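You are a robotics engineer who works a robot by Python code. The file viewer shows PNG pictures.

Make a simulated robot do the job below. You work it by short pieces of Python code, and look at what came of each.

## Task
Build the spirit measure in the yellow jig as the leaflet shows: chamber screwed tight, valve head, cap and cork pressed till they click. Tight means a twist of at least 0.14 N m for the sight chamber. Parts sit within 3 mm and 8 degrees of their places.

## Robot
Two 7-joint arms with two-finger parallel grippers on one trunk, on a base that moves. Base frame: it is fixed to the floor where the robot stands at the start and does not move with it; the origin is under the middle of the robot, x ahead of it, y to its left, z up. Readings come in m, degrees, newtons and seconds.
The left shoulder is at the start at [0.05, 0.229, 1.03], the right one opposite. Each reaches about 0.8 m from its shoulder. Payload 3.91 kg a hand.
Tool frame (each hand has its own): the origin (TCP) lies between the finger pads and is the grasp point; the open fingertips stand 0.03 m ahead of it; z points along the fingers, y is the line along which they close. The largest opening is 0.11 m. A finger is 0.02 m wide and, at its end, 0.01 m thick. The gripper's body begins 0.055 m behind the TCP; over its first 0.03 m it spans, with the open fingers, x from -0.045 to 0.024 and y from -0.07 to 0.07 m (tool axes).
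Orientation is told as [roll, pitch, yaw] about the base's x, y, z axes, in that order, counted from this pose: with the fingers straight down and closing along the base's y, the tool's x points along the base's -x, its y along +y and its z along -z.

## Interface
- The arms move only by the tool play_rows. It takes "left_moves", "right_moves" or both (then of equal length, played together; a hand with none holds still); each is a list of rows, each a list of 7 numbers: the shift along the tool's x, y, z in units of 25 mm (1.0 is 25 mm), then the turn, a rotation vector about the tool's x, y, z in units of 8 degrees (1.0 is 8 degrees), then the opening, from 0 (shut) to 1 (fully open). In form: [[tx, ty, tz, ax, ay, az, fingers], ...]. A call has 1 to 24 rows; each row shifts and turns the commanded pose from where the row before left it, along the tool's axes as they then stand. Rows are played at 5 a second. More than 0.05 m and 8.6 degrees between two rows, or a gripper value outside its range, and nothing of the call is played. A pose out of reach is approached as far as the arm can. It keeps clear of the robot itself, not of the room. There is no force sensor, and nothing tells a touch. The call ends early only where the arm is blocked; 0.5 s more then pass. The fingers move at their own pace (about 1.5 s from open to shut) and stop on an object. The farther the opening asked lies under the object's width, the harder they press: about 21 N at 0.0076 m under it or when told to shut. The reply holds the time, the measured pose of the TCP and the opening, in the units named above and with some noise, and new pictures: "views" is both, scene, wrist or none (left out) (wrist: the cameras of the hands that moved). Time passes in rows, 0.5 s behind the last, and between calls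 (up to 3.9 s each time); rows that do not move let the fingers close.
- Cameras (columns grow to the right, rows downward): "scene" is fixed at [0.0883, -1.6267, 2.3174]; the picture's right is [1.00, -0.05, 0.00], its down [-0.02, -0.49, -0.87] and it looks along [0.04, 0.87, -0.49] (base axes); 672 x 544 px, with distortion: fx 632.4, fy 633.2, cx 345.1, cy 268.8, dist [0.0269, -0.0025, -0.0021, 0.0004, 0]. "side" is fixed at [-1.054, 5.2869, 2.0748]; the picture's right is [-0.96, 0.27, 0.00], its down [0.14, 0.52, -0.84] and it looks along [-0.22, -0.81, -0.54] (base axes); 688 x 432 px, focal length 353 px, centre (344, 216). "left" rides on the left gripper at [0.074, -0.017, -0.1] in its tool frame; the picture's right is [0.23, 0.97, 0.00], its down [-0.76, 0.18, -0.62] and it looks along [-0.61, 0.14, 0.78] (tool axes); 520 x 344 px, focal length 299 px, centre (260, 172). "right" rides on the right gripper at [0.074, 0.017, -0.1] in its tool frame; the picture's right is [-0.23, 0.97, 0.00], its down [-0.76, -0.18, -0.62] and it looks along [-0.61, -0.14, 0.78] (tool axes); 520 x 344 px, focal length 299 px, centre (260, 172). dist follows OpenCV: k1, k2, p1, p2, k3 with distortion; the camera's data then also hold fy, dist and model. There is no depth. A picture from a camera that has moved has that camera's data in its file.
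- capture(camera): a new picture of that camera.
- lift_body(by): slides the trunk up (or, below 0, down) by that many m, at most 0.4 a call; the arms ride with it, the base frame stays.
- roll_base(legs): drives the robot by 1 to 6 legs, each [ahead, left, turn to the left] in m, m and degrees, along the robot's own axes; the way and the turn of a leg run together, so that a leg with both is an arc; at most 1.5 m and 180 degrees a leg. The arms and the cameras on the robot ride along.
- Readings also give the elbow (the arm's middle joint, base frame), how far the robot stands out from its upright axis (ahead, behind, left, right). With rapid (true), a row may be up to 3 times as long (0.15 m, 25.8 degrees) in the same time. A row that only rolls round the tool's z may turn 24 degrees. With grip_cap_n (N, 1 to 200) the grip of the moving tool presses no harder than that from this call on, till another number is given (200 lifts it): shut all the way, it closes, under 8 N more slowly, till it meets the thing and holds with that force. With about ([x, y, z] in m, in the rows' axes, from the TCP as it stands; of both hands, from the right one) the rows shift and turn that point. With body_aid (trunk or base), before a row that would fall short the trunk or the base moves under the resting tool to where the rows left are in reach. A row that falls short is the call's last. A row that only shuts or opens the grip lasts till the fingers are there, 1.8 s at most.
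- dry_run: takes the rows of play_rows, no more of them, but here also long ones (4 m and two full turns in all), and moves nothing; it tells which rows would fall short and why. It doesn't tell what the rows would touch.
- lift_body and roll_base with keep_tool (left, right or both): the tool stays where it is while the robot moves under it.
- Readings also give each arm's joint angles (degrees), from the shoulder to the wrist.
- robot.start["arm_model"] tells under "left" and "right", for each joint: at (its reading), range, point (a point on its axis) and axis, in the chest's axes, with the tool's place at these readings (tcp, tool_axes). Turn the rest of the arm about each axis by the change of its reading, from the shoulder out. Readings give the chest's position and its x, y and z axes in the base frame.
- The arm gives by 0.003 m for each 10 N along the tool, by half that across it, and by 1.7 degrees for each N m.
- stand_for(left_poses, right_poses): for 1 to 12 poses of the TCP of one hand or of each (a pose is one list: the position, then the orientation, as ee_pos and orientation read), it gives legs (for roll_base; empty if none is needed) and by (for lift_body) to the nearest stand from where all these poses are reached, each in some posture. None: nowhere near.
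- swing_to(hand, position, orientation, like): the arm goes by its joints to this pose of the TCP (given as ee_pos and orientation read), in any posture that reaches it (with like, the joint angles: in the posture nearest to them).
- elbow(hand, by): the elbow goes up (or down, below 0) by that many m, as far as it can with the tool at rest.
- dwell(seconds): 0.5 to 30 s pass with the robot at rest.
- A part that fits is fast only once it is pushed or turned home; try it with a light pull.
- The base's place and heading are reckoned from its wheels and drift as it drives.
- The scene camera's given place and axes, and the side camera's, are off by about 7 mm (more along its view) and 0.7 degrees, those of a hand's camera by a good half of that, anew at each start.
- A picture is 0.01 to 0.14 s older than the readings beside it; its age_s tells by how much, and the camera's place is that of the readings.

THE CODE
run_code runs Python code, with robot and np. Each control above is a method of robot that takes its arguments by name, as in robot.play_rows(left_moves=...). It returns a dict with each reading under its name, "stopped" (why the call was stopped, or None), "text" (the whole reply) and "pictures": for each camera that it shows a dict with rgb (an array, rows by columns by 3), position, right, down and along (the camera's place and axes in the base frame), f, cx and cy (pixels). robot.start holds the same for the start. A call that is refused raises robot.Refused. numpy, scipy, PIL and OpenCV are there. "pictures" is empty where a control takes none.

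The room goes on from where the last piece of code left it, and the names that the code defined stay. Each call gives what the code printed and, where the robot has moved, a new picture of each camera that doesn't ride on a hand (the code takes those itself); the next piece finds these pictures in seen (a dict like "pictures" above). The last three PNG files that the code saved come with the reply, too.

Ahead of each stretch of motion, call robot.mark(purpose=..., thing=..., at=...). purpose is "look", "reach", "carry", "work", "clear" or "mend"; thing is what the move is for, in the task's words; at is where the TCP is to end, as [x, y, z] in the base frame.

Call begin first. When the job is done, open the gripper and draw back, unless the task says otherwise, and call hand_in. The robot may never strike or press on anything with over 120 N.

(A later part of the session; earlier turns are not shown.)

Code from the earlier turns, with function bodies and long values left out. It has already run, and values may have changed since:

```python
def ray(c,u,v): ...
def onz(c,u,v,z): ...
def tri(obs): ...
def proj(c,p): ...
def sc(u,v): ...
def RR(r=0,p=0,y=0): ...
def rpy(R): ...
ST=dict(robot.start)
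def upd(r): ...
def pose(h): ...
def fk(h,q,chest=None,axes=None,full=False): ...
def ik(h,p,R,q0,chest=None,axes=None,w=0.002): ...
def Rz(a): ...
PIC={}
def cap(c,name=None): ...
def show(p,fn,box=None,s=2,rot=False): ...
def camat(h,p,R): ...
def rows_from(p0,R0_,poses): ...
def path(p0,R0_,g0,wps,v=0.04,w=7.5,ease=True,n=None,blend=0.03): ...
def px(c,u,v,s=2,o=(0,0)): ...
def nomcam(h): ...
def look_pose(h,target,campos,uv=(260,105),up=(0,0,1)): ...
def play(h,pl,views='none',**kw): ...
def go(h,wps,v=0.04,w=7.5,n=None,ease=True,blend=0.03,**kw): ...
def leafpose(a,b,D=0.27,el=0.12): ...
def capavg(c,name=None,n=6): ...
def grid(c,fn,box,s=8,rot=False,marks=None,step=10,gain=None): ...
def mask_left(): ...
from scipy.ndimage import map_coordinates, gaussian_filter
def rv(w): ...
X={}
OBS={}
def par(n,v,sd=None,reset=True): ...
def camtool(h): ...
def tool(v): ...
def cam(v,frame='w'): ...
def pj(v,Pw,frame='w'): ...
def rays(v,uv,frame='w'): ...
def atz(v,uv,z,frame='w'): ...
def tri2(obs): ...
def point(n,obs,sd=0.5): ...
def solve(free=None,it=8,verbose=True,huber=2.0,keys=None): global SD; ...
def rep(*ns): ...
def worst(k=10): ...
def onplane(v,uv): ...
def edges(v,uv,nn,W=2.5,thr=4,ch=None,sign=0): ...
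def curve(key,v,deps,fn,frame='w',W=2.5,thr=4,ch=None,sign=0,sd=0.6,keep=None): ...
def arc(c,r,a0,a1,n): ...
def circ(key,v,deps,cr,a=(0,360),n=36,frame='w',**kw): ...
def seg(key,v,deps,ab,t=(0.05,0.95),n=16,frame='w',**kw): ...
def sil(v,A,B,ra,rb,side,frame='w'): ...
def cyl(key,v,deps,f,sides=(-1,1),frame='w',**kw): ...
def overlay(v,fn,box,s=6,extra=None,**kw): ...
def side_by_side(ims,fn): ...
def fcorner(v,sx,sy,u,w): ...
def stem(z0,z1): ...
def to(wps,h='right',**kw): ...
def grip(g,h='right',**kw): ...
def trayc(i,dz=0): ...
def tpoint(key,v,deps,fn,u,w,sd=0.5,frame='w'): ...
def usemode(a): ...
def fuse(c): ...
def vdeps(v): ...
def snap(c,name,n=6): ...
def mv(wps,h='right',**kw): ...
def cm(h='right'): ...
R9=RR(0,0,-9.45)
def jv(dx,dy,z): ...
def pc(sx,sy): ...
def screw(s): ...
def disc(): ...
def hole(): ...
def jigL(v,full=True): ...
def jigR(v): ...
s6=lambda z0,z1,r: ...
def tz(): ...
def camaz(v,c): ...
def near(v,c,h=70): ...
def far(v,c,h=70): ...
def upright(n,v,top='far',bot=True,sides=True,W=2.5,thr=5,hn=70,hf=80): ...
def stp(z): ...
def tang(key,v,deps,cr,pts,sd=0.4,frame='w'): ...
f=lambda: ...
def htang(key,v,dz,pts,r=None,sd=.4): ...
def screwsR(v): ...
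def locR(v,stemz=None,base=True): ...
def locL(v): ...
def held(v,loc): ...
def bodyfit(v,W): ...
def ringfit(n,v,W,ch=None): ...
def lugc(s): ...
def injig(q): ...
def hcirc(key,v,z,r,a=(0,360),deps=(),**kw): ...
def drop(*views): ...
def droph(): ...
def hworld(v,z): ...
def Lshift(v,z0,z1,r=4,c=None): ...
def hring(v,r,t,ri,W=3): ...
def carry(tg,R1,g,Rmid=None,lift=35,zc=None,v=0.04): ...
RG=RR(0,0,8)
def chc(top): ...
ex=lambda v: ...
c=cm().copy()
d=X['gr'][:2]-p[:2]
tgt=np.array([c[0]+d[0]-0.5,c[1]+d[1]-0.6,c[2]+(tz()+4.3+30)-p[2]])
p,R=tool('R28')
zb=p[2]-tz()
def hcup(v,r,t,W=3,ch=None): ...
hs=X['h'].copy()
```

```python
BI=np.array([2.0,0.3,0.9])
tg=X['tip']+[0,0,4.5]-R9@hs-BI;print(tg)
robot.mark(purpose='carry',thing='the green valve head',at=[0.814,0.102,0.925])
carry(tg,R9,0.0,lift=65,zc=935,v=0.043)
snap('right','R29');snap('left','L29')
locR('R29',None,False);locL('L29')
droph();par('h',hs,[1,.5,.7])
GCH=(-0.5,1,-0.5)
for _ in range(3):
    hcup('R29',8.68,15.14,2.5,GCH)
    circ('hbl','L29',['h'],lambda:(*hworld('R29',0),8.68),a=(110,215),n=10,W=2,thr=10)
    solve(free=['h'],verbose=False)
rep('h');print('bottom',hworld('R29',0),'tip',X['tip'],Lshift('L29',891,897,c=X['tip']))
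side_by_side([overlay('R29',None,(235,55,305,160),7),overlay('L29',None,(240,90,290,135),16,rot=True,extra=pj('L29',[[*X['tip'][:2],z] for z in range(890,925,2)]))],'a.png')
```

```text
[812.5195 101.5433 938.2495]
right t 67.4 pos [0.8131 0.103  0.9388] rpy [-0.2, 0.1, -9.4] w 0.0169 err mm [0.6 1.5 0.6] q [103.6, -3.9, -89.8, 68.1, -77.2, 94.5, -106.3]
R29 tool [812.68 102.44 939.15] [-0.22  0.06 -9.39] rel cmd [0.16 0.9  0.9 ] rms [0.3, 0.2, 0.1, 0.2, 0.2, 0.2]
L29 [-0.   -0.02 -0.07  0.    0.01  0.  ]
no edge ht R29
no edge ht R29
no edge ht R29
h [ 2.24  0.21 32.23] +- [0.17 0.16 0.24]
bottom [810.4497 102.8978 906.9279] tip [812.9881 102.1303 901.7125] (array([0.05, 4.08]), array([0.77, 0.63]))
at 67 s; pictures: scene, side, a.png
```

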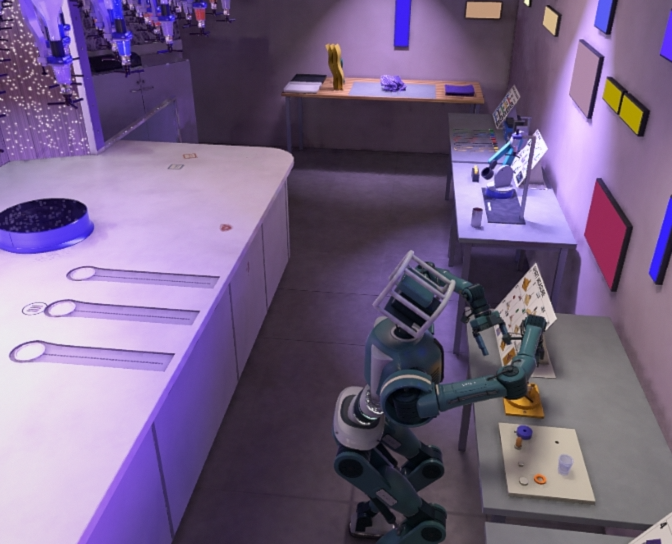

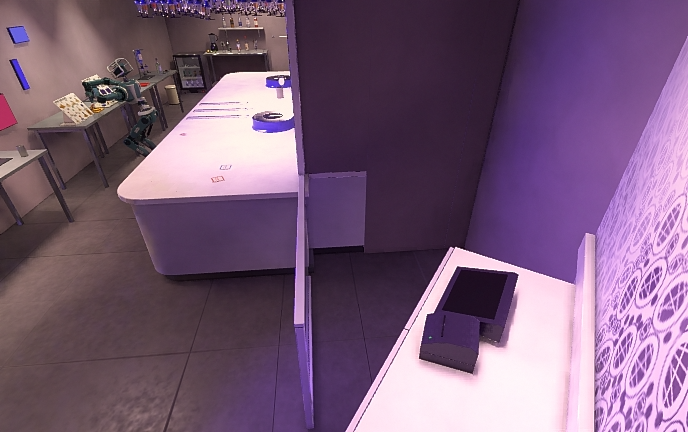

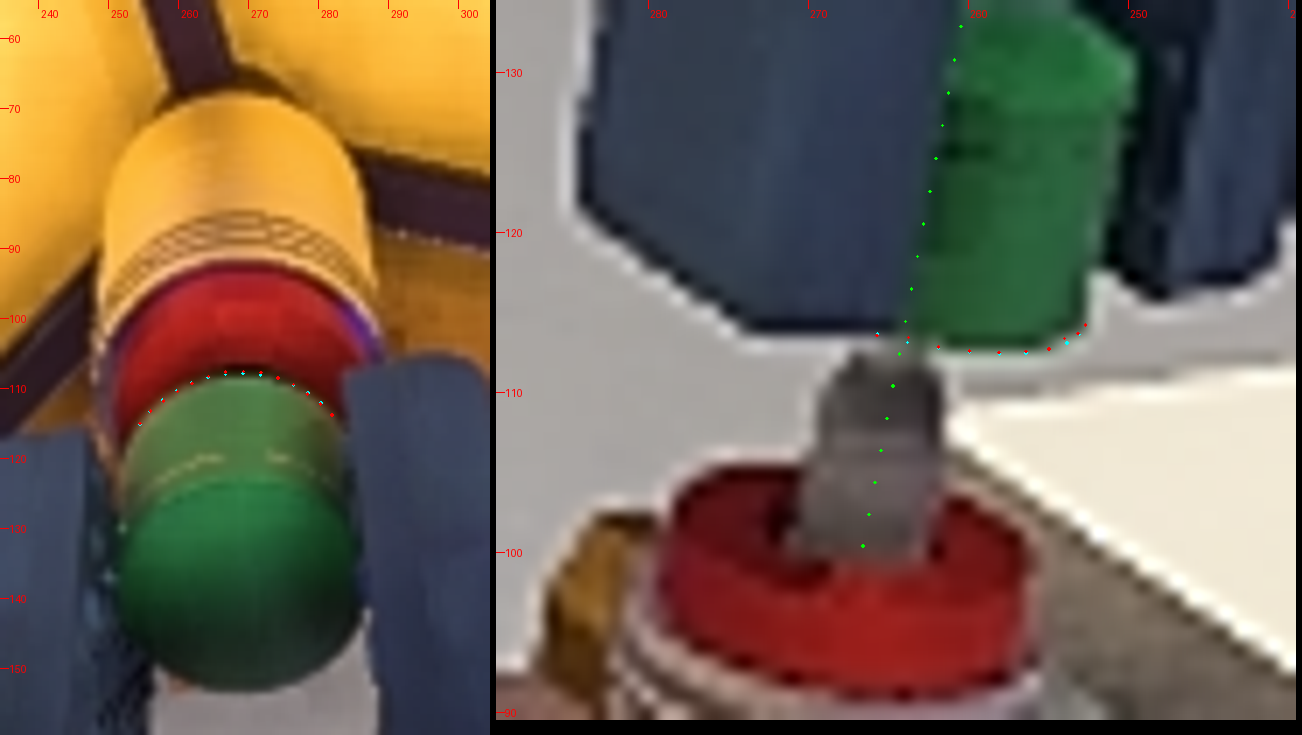

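```python
droph();par('h',hs,[1,.5,.7])
for _ in range(3):
    hcup('R29',8.68,15.14,2)
    circ('hbl','L29',['h'],lambda:(*hworld('R29',0),8.68),a=(150,215),n=10,W=2,thr=10)
    for s in(1,-1):
        A_,B_=sil('L29',hworld('R29',-1),hworld('R29',-12),8.68,8.68,s)
        if pj('L29',A_)[0,0]<260: cyl('hs','L29',['h'],lambda:(hworld('R29',-1),hworld('R29',-12),8.68,8.68),sides=(s,),n=8,W=2)
    solve(free=['h'],verbose=False)
rep('h');b=hworld('R29',0);print('bottom',b,'tip',X['tip'])
side_by_side([overlay('R29',None,(235,85,305,160),9),overlay('L29',None,(240,90,290,135),14,rot=True)],'b.png')
c=cm().copy();d=np.r_[X['tip'][:2]-b[:2],0];print(d)
play('right',[((c+d*k+[0,0,z])/1000,R9,0) for k,z in[(.7,-1.5),(1,-3.5)]])
snap('right','R30');snap('left','L30')
locR('R30',None,False);locL('L30');print('bottom',hworld('R30',0),'tip',X['tip'])
side_by_side([grid(PIC['R30'],None,(235,55,305,160),7),overlay('L30',None,(240,90,290,135),16,rot=True,extra=pj('L30',arc(hworld('R30',0),8.68,0,360,30)[0]))],'a.png')
```

```text
h [ 2.11  0.12 31.98] +- [0.16 0.12 0.25]
bottom [810.5651 102.7874 907.1727] tip [812.9881 102.1303 901.7125]
[ 2.423  -0.6571  0.    ]
right t 68.1 pos [0.8157 0.1022 0.9368] rpy [-0.1, 0.1, -9.4] w 0.0169 err mm [0.8 1.3 2.1] q [103.2, -4.0, -90.1, 67.4, -77.5, 94.3, -107.0]
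R30 tool [816.07 101.24 936.01] [-0.1   0.07 -9.36] rel cmd [1.13 0.36 1.26] rms [0.4, 0.3, 0.2, 0.3, 0.2, 0.2]
L30 [-0.02  0.05 -0.09  0.    0.01  0.  ]
bottom [813.9639 101.6552 904.0342] tip [812.9881 102.1303 901.7125]
at 68 s; pictures: scene, side, b.png, a.png
```

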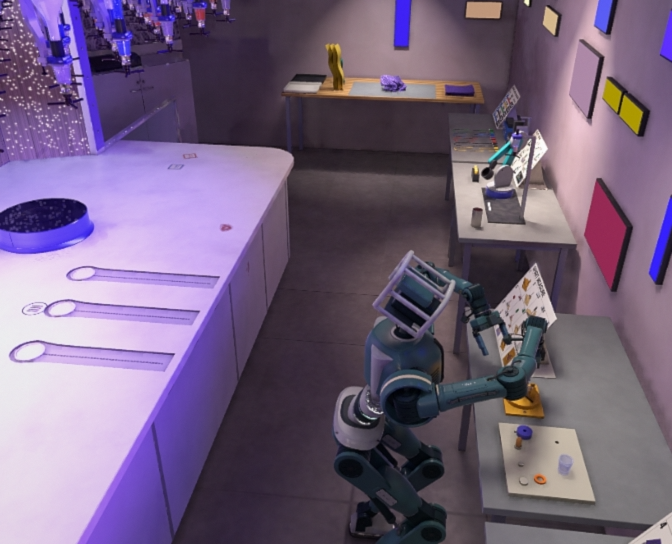

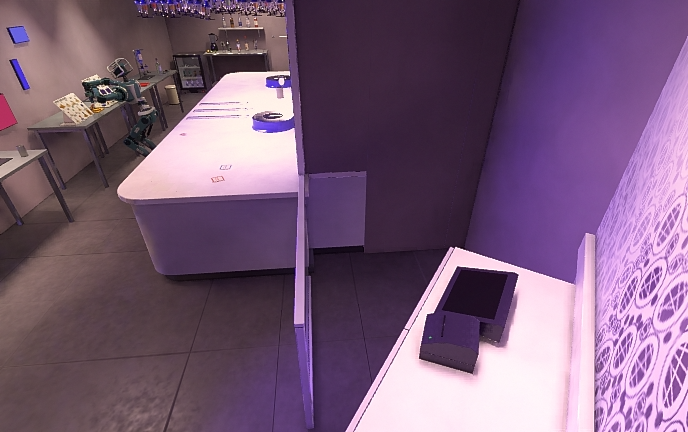

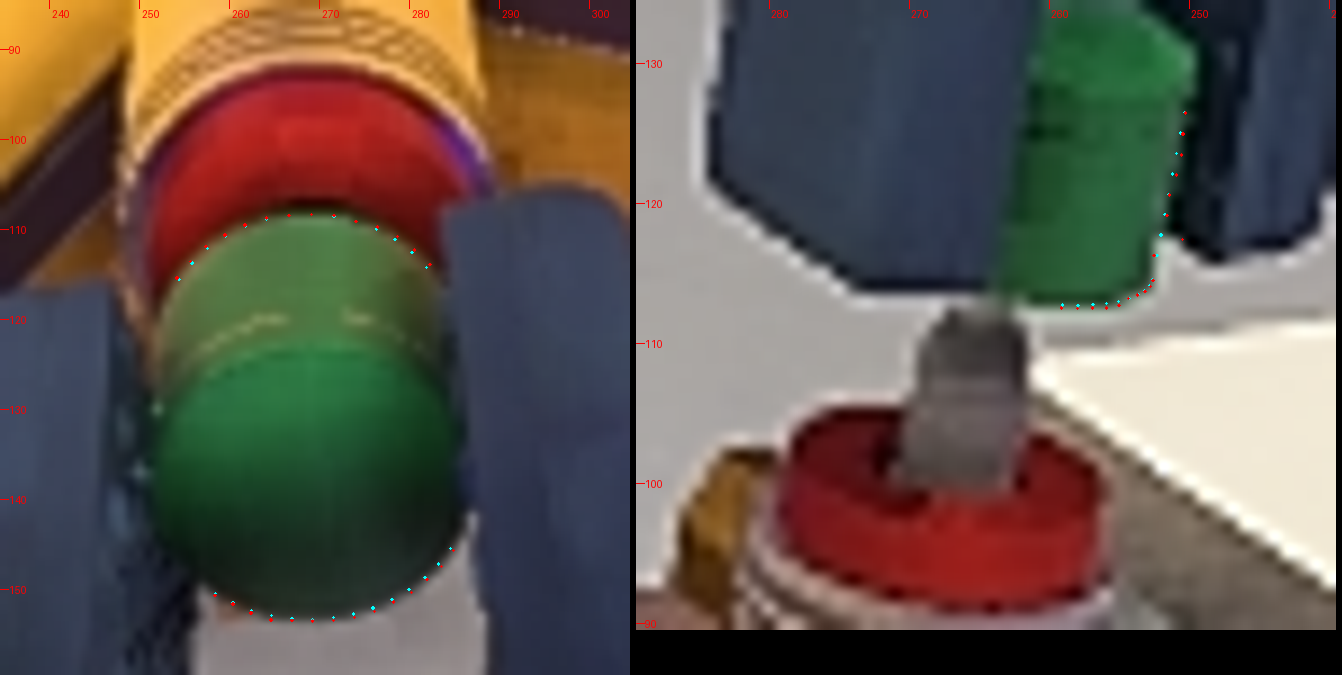

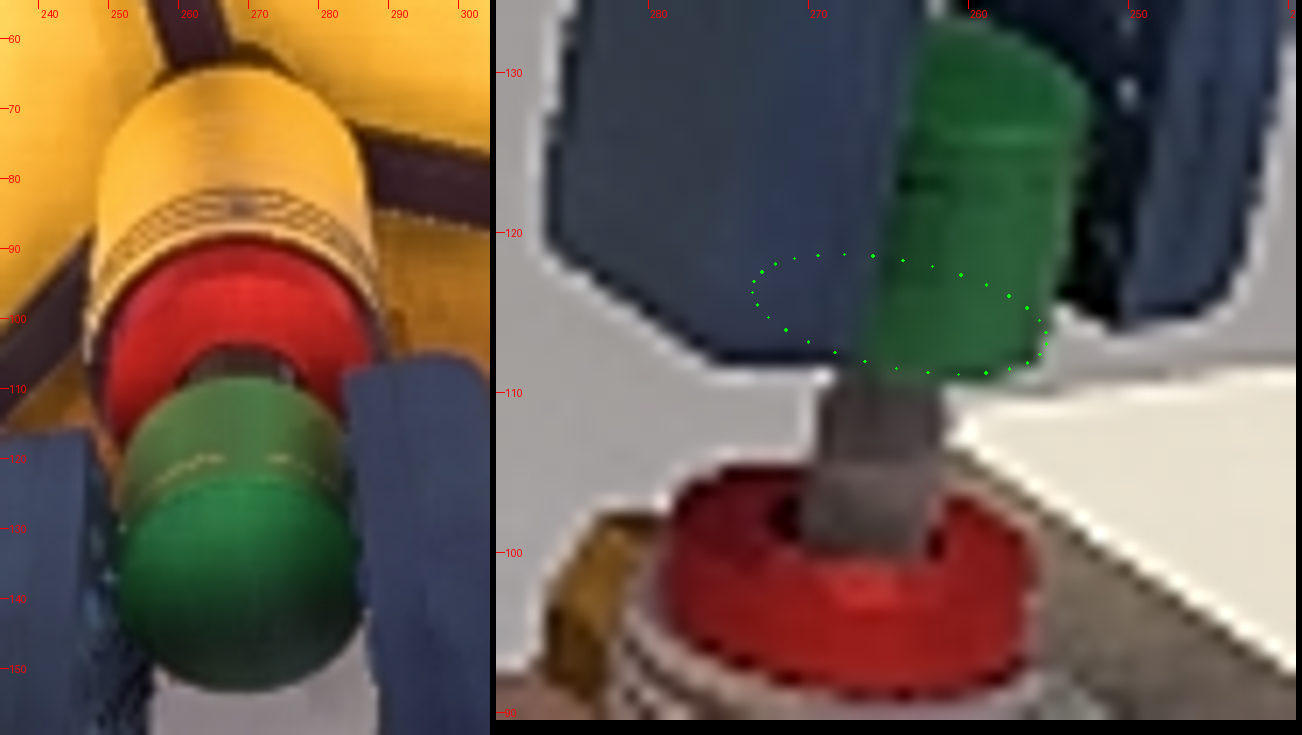

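```python
robot.mark(purpose='work',thing='the green valve head: press it on the stem',at=[0.815,0.102,0.9217])
c=cm().copy();d=np.array([-0.8,0.4,0])
play('right',[((c+d*k+[0,0,z])/1000,R9,0) for k,z in[(1,-1.5),(1,-5),(1,-9),(1,-12.5),(1,-14.8)]])
def greencheck(rv_,lv):
    snap('right',rv_);snap('left',lv);locR(rv_,None,False);locL(lv)
    h0=X['h'].copy();droph();par('h',h0,[.3,.3,2])
    for _ in range(3):
        hcup(rv_,8.68,15.14,2);solve(free=['h'],verbose=False)
    print('in hand',X['h'].round(2),'bottom',hworld(rv_,0).round(2))
    side_by_side([overlay(rv_,None,(235,65,305,170),7),overlay(lv,None,(240,35,300,130),8,rot=True,extra=pj(lv,arc(hworld(rv_,0),8.68,130,250,12)[0]))],'a.png')
greencheck('R31','L31')
```

```text
right t 69.5 pos [0.8154 0.1034 0.9247] rpy [0.0, 0.1, -9.5] w 0.0169 err mm [1.3 2.1 4.8] q [102.1, -3.7, -90.7, 68.3, -78.2, 93.1, -106.4]
R31 tool [815.3  101.86 924.91] [-0.04  0.   -9.45] rel cmd [1.16 0.57 4.96] rms [0.3, 0.3, 0.2, 0.3, 0.2, 0.2]
L31 [-0.1  -0.04 -0.12  0.    0.02 -0.  ]
in hand [ 2.37  0.22 31.5 ] bottom [813.   102.45 893.41]
at 70 s; pictures: scene, side, a.png
```

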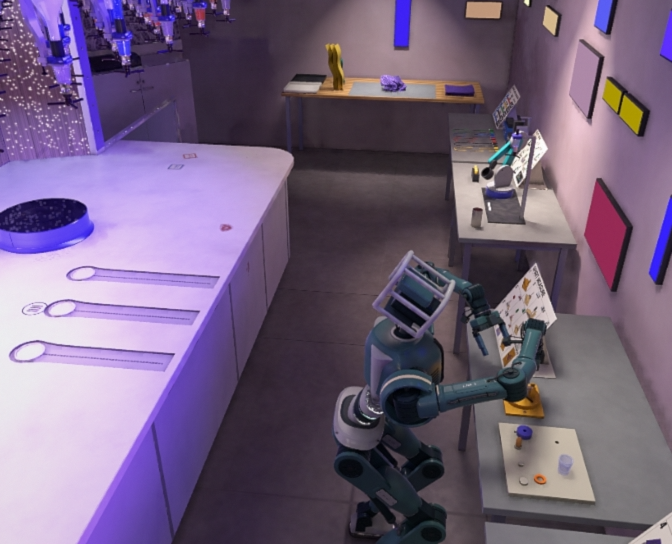

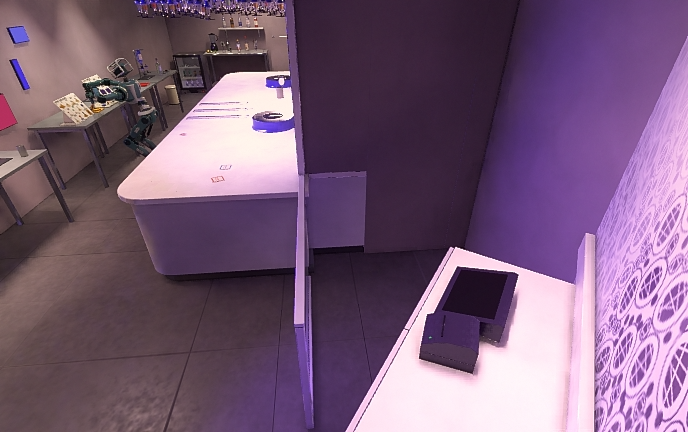

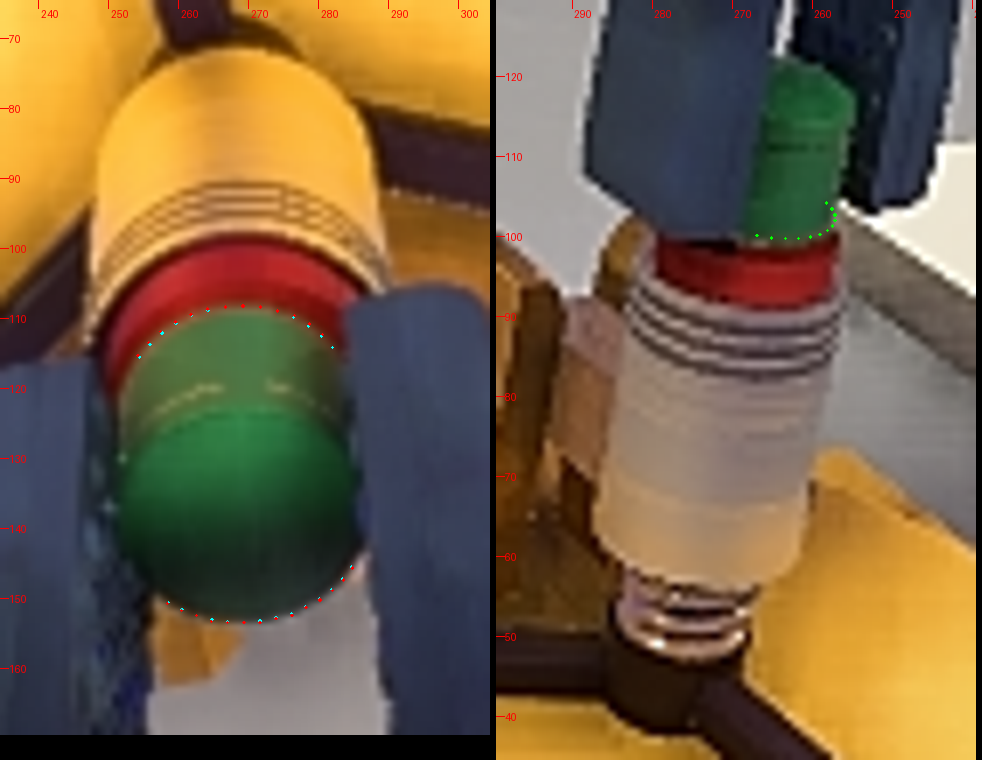

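```python
c=cm().copy()
play('right',[((c+[0,0,z])/1000,R9,0) for z in(-1.5,-3,-4.5)])
greencheck('R32','L32')
```

```text
right t 70.2 pos [0.8147 0.1021 0.9235] rpy [0.4, -0.1, -9.5] w 0.0169 err mm [0.6 0.8 8.1] q [101.9, -3.4, -90.7, 68.9, -78.4, 92.6, -106.2]
R32 tool [814.95 101.48 922.93] [ 0.39 -0.21 -9.46] rel cmd [0.8  0.2  7.48] rms [0.3, 0.3, 0.2, 0.3, 0.2, 0.2]
L32 [-0.08 -0.03  0.03 -0.01  0.01 -0.  ]
in hand [ 2.37  0.34 31.37] bottom [812.81 102.4  891.55]
at 70 s; pictures: scene, side, a.png
```

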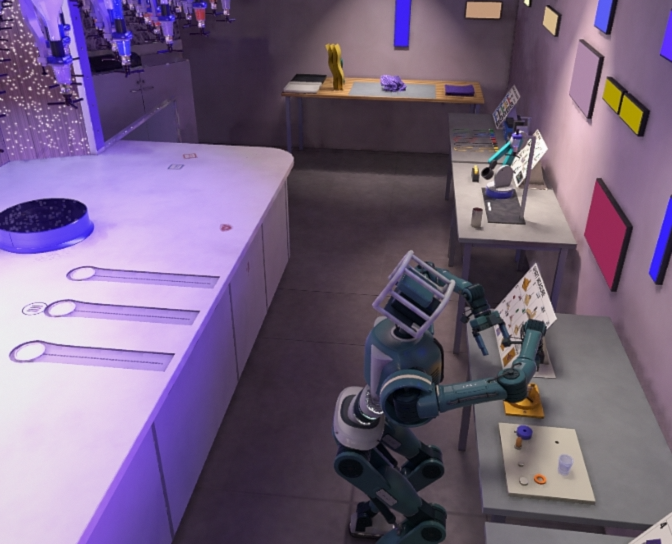

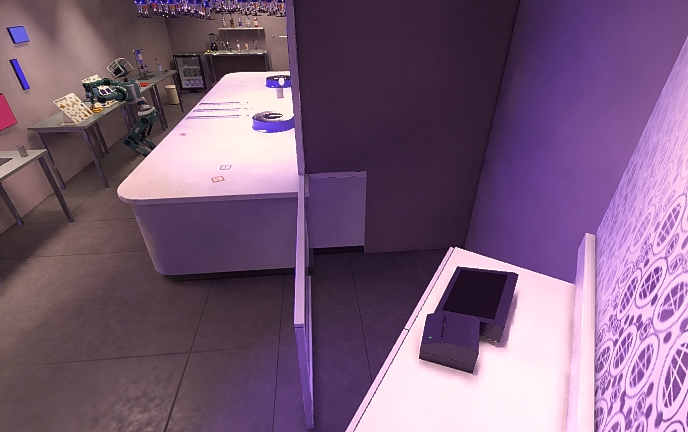

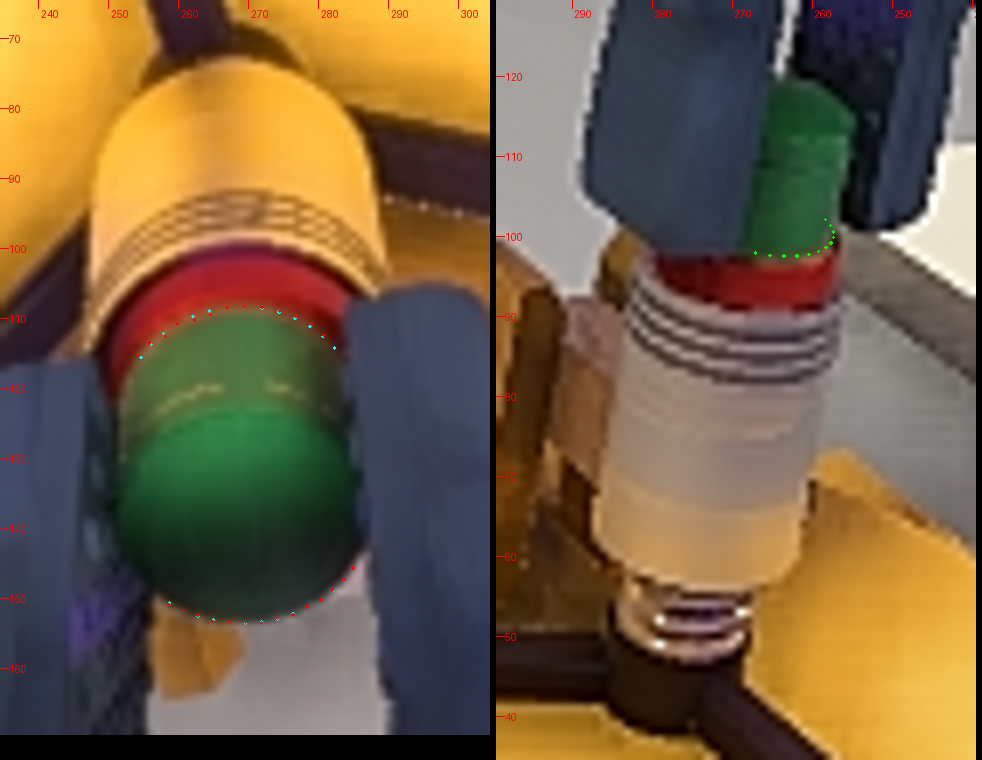

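```python
c=cm().copy()
play('right',[((c+[0,0,z])/1000,R9,0) for z in(-1.5,-2.8)])
greencheck('R33','L33')
```

```text
right t 70.7 pos [0.8147 0.102  0.9231] rpy [0.4, -0.2, -9.5] w 0.017 err mm [ 0.6  0.7 10.5] q [101.8, -3.3, -90.7, 69.0, -78.5, 92.4, -106.1]
R33 tool [814.91 101.53 922.51] [ 0.42 -0.27 -9.51] rel cmd [0.77 0.25 9.86] rms [0.3, 0.4, 0.1, 0.3, 0.1, 0.4]
L33 [-0.17 -0.12  0.01 -0.01  0.01 -0.01]
in hand [ 2.57  0.33 31.02] bottom [812.61 102.48 891.48]
at 71 s; pictures: scene, side, a.png
```

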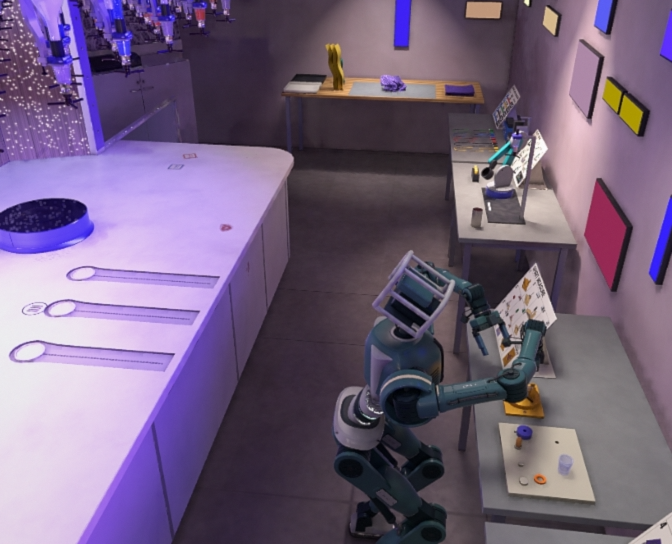

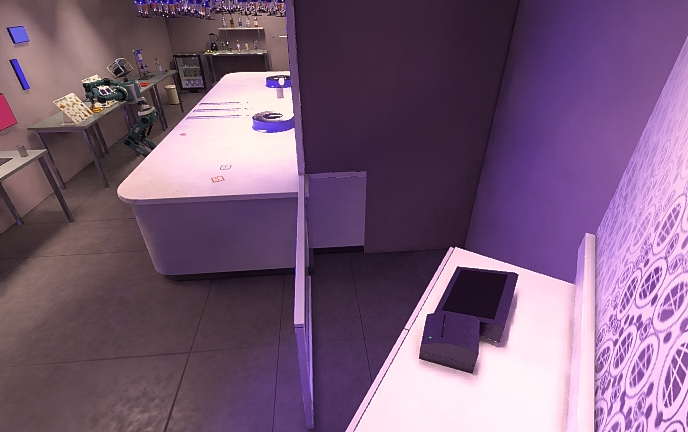

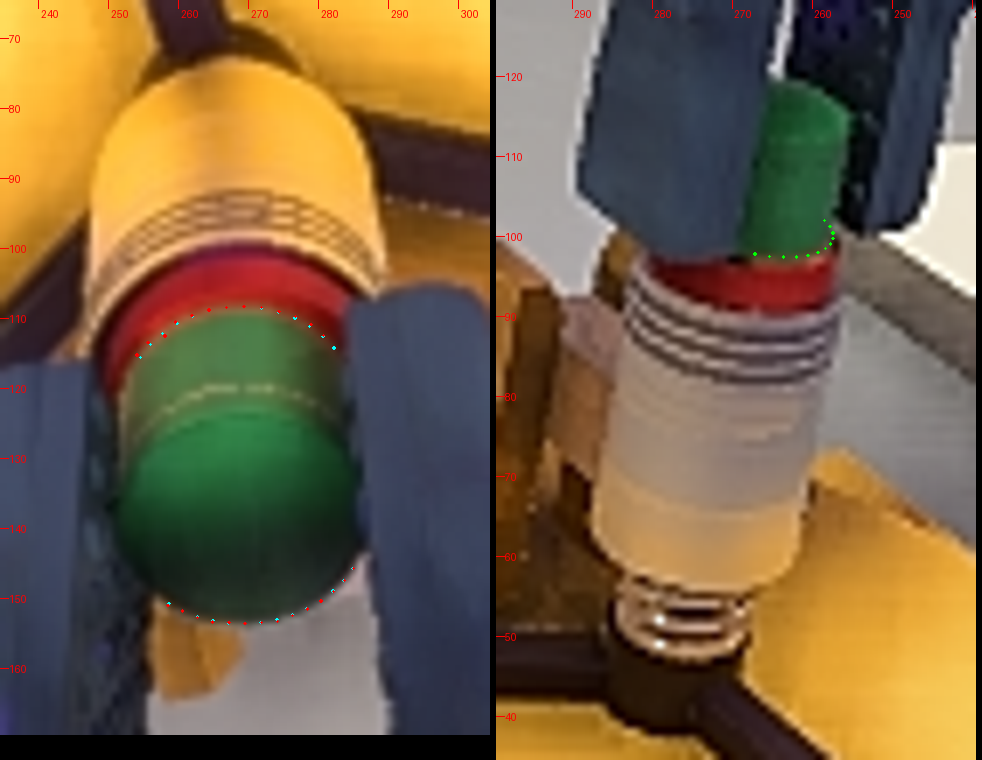

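```python
robot.mark(purpose='work',thing='the green valve head: light pull to check it',at=[0.815,0.1015,0.927])
c=cm().copy()
play('right',[((c+[0,0,z])/1000,R9,0) for z in(4,8.5,11,12.8)])
greencheck('R34','L34')
side_by_side([grid(PIC[v],None,(235,5,335,125),6,rot=True) for v in('L33','L34')],'a.png')
```

```text
right t 71.8 pos [0.8149 0.1016 0.9245] rpy [0.2, -0.1, -9.4] w 0.0169 err mm [ 0.8  0.3 -0.9] q [102.2, -3.2, -90.5, 69.1, -78.3, 93.0, -106.2]
R34 tool [814.59 100.72 924.75] [ 0.15 -0.14 -9.38] rel cmd [ 0.45 -0.57 -0.7 ] rms [0.3, 0.2, 0.1, 0.3, 0.2, 0.2]
L34 [ 0.07  0.03  0.04 -0.   -0.    0.01]
in hand [ 2.7   0.3  30.52] bottom [812.06 101.52 894.22]
at 72 s; pictures: scene, side, a.png
```

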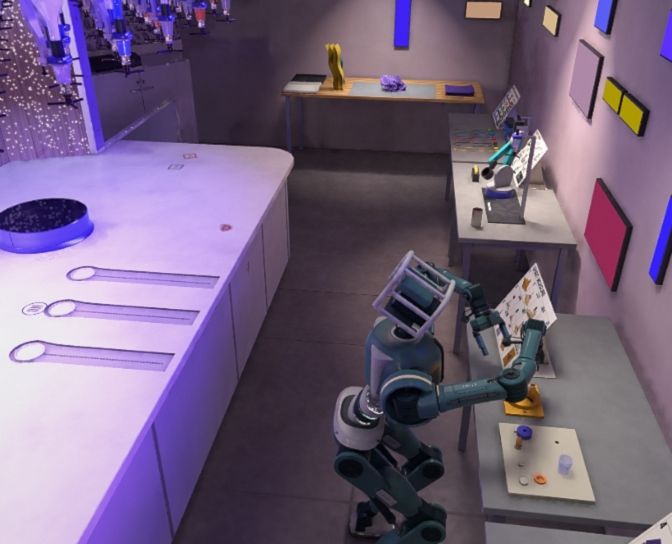

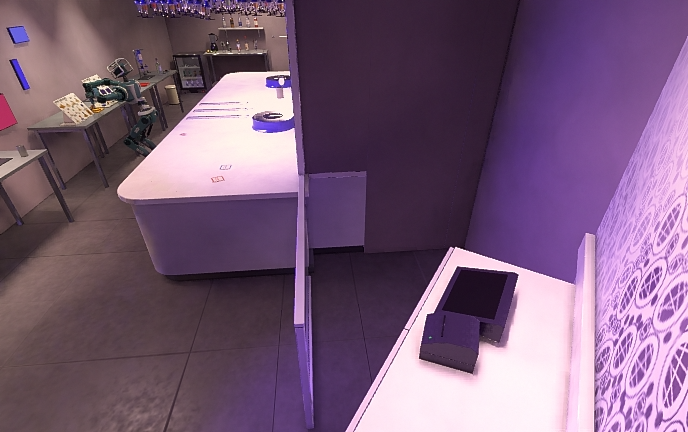

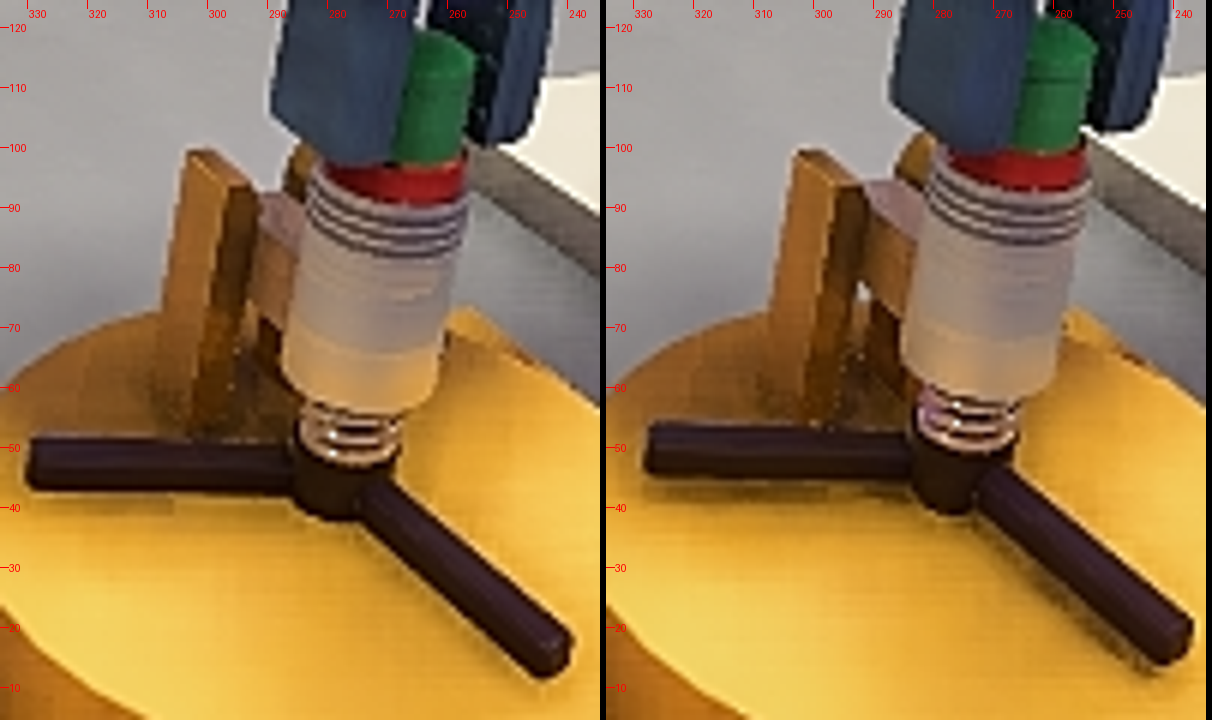

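```python
def legs(v,dz=0,c0=None,a0=170.5,which=(0,),rr=(24,46),show_=False):
    c0=X['tip'][:2] if c0 is None else c0
    best=None;zt_=X['jig'][2]+dz+4.5
    img=PIC[v]['rgb'].astype(float)[:,:,0]
    for a in np.arange(a0-15,a0+15,0.25):
        s=0
        for k in which:
            t=np.radians(a+120*k);r=np.linspace(*rr,14)[:,None];e=np.array([np.cos(t),np.sin(t),0]);n=np.array([-e[1],e[0],0])
            for off,w in((-6,.5),(-4.5,.5),(-1.8,-.66),(0,-.68),(1.8,-.66),(4.5,.5),(6,.5)):
                uv=pj(v,np.r_[c0,zt_]+r*e+off*n);s+=w*map_coordinates(img,[uv[:,1],uv[:,0]],order=1,mode='nearest').mean()
        if best is None or s>best[0]: best=(s,a)
    return best[1]
for v,dz,c0 in[('R8',0,[814.1,101.0]),('R13',0,[814.1,101]),('R19',0,[813.2,101.3]),('R26',0,[813,102.1]),('R31',0,[813,102.3]),('R33',0,[812.8,102.3]),('R34',2.3,[812.3,101.6])]:
    print(v,legs(v,dz,c0),legs(v,dz,c0,which=(0,1,2),rr=(32,46)),legs('L'+v[1:],dz,c0,which=(0,2)))
side_by_side([grid(PIC[v],None,(180,0,360,180),4) for v in('R26','R34')],'a.png')
```

```text
R8 170.25 170.5 165.25
R13 170.25 170.25 171.75
R19 170.5 170.75 175.0
R26 176.0 175.25 180.25
R31 175.5 174.75 179.75
R33 175.0 174.75 179.75
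R34 175.5 175.0 179.75
at 72 s; pictures: a.png
```

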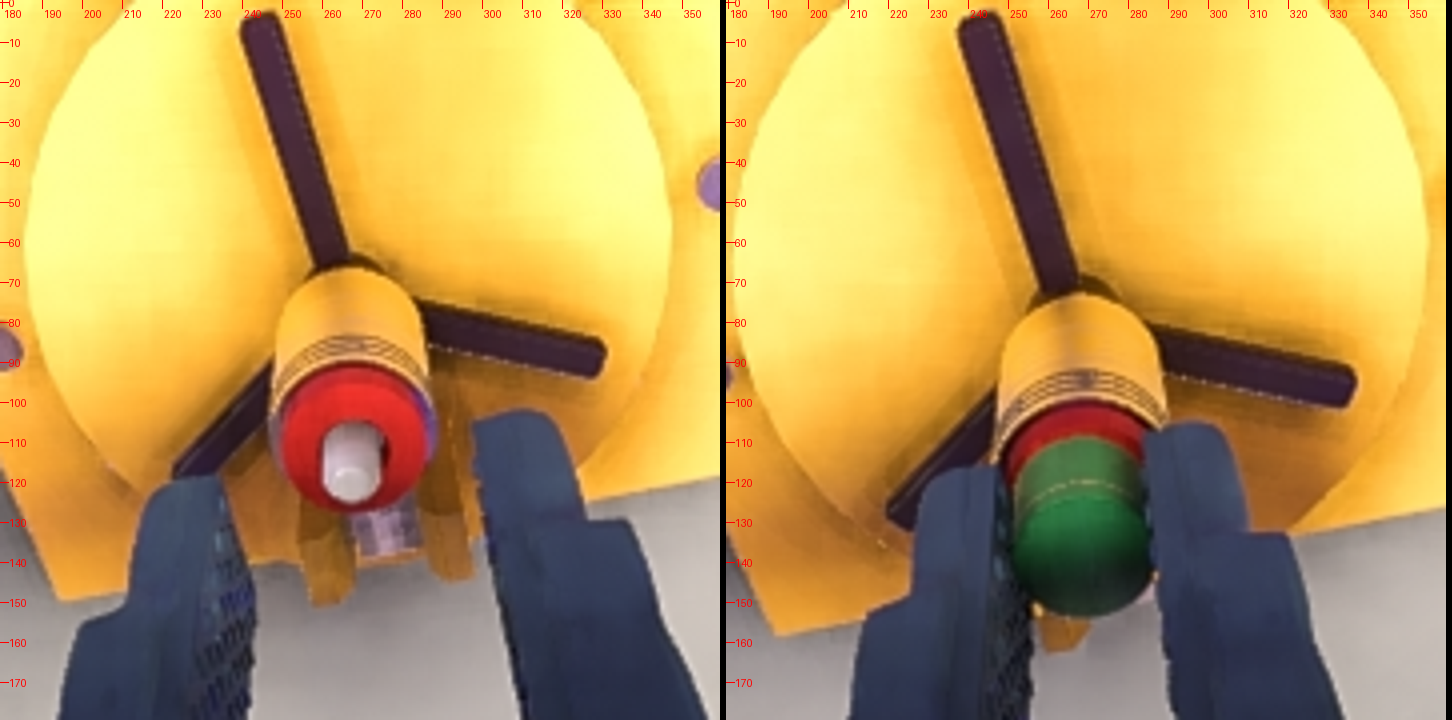

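```python
robot.mark(purpose='mend',thing='the three-legged plunger: turn it back by 4 degrees and set it down',at=[0.816,0.101,0.9225])
c=cm().copy();hh=X['h'].copy()
R13_=RR(0,0,-9.45-4.3)
piv=c+R9@np.array([hh[0],hh[1],0])+[1.3,0.2,0]
c2=piv-R13_@np.array([hh[0],hh[1],0])
play('right',[((c+c2)/2000,RR(0,0,-11.6),0),(c2/1000,R13_,0),((c2+[0,0,-1.5])/1000,R13_,0),((c2+[0,0,-2.6])/1000,R13_,0)])
greencheck('R35','L35');b=hworld('R35',0)
print(legs('R35',0,b[:2]),legs('R35',0,b[:2],which=(0,1,2),rr=(32,46)))
side_by_side([grid(PIC[v],None,(235,5,335,125),6,rot=True) for v in('L34','L35')],'a.png')
```

```text
right t 72.9 pos [0.8175 0.1014 0.9226] rpy [0.3, -0.1, -13.4] w 0.0169 err mm [ 2.1  0.1 -0.2] q [102.1, -3.4, -90.8, 68.7, -78.2, 92.7, -102.3]
R35 tool [816.13 101.02 923.49] [  0.26  -0.09 -13.48] rel cmd [ 0.75 -0.27  0.64] rms [0.3, 0.3, 0.2, 0.2, 0.2, 0.2]
L35 [-0.    0.02 -0.06  0.    0.01  0.  ]
in hand [ 2.72  0.22 30.54] bottom [813.61 101.99 892.94]
171.25 171.0
at 73 s; pictures: scene, side, a.png
```

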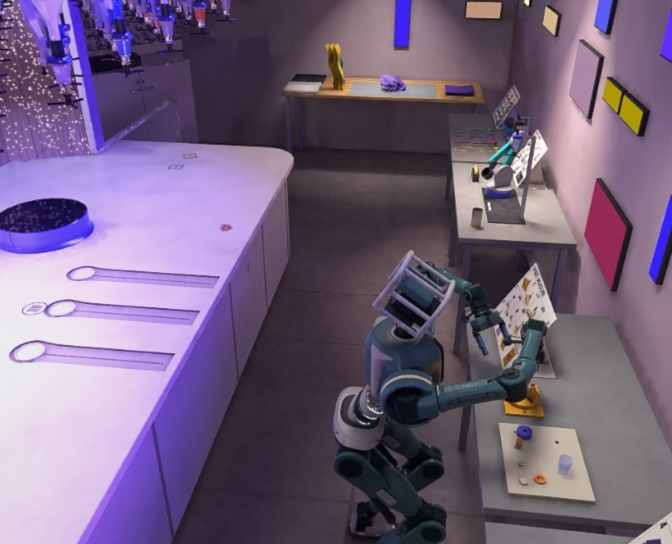

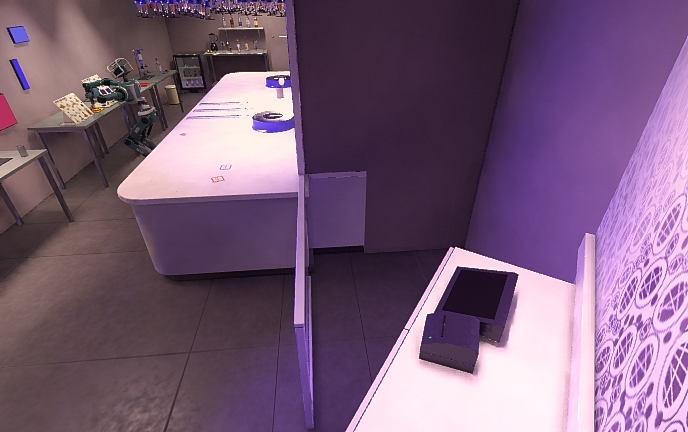

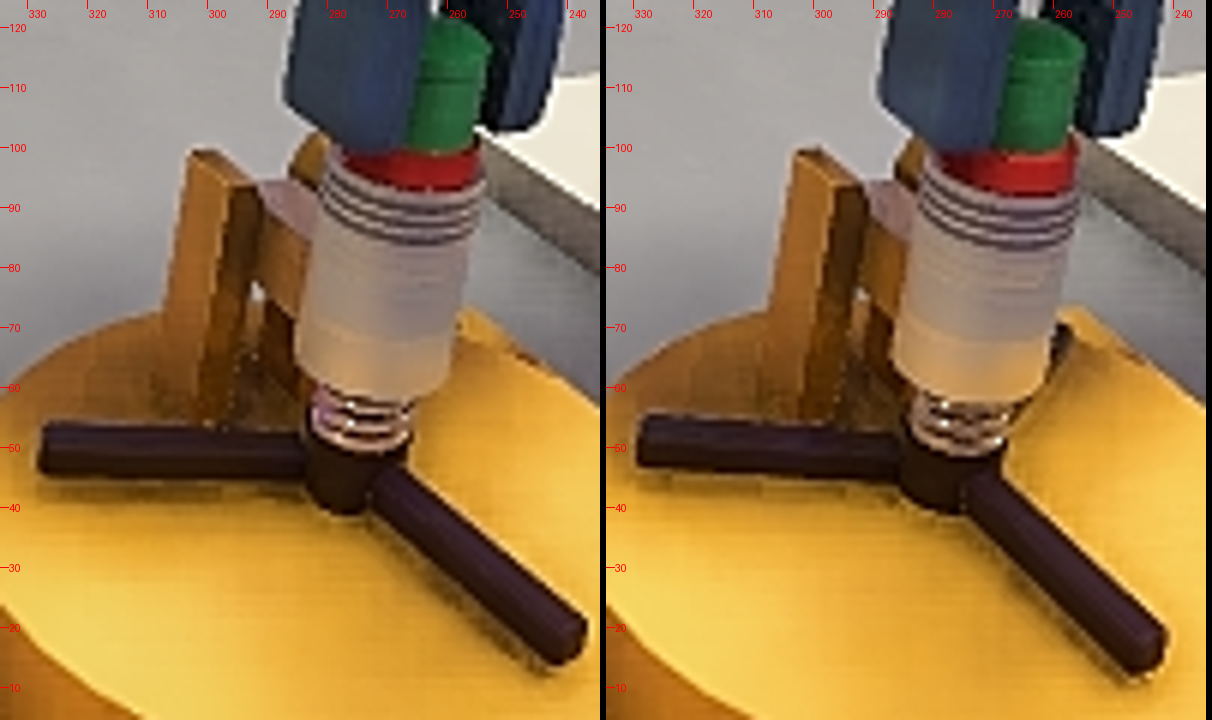

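```python
c=cm().copy()+[0.2,-0.1,-1.5]
robot.mark(purpose='clear',thing='the green valve head',at=[c[0]/1000,c[1]/1000,0.95])
play('right',[(c/1000,R13_,0),(c/1000,R13_,0),(c/1000,R13_,0.24),(c/1000,R13_,0.27),((c+[0,0,12])/1000,R13_,0.3),((c+[0,0,28])/1000,R13_,0.33)])
snap('right','R36');snap('left','L36')
RC=RR(0,0,5)
print(ik('right',np.array([0.8396,-0.2416,0.88]),RC,ST['right_joint angles']))
robot.mark(purpose='reach',thing='the sight chamber',at=[0.8396,-0.2416,0.912])
mv([([820,50,956],RR(0,0,-10),0.4),([838,-225,940],RC,0.52),([839,-241,925],RC,0.52),([839,-241,910],RC,0.52)],v=0.045,blend=0.02)
snap('right','R37')
side_by_side([grid(PIC['L36'],None,(235,5,335,125),6,rot=True),grid(PIC['R36'],None,(200,0,340,160),4)],'a.png')
grid(PIC['R37'],'b.png',(190,30,350,180),7)
```

```text
right t 74.8 pos [0.8159 0.1014 0.9507] rpy [0.4, 0.0, -13.4] w 0.0367 err mm [0.3 0.2 1.4] q [105.4, -4.0, -90.3, 66.4, -75.3, 94.6, -103.6]
(array([  99.,   42.,  -96.,   83.,  -83.,   91., -153.]), 0.0, 0.0)
right t 77.2 pos [ 0.8423 -0.2393  0.9085] rpy [0.0, 0.0, 5.1] w 0.0563 err mm [ 3.3  1.7 -1.5] q [99.2, 41.6, -91.7, 80.9, -83.8, 95.3, -153.6]
at 77 s; pictures: scene, side, a.png, b.png
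```

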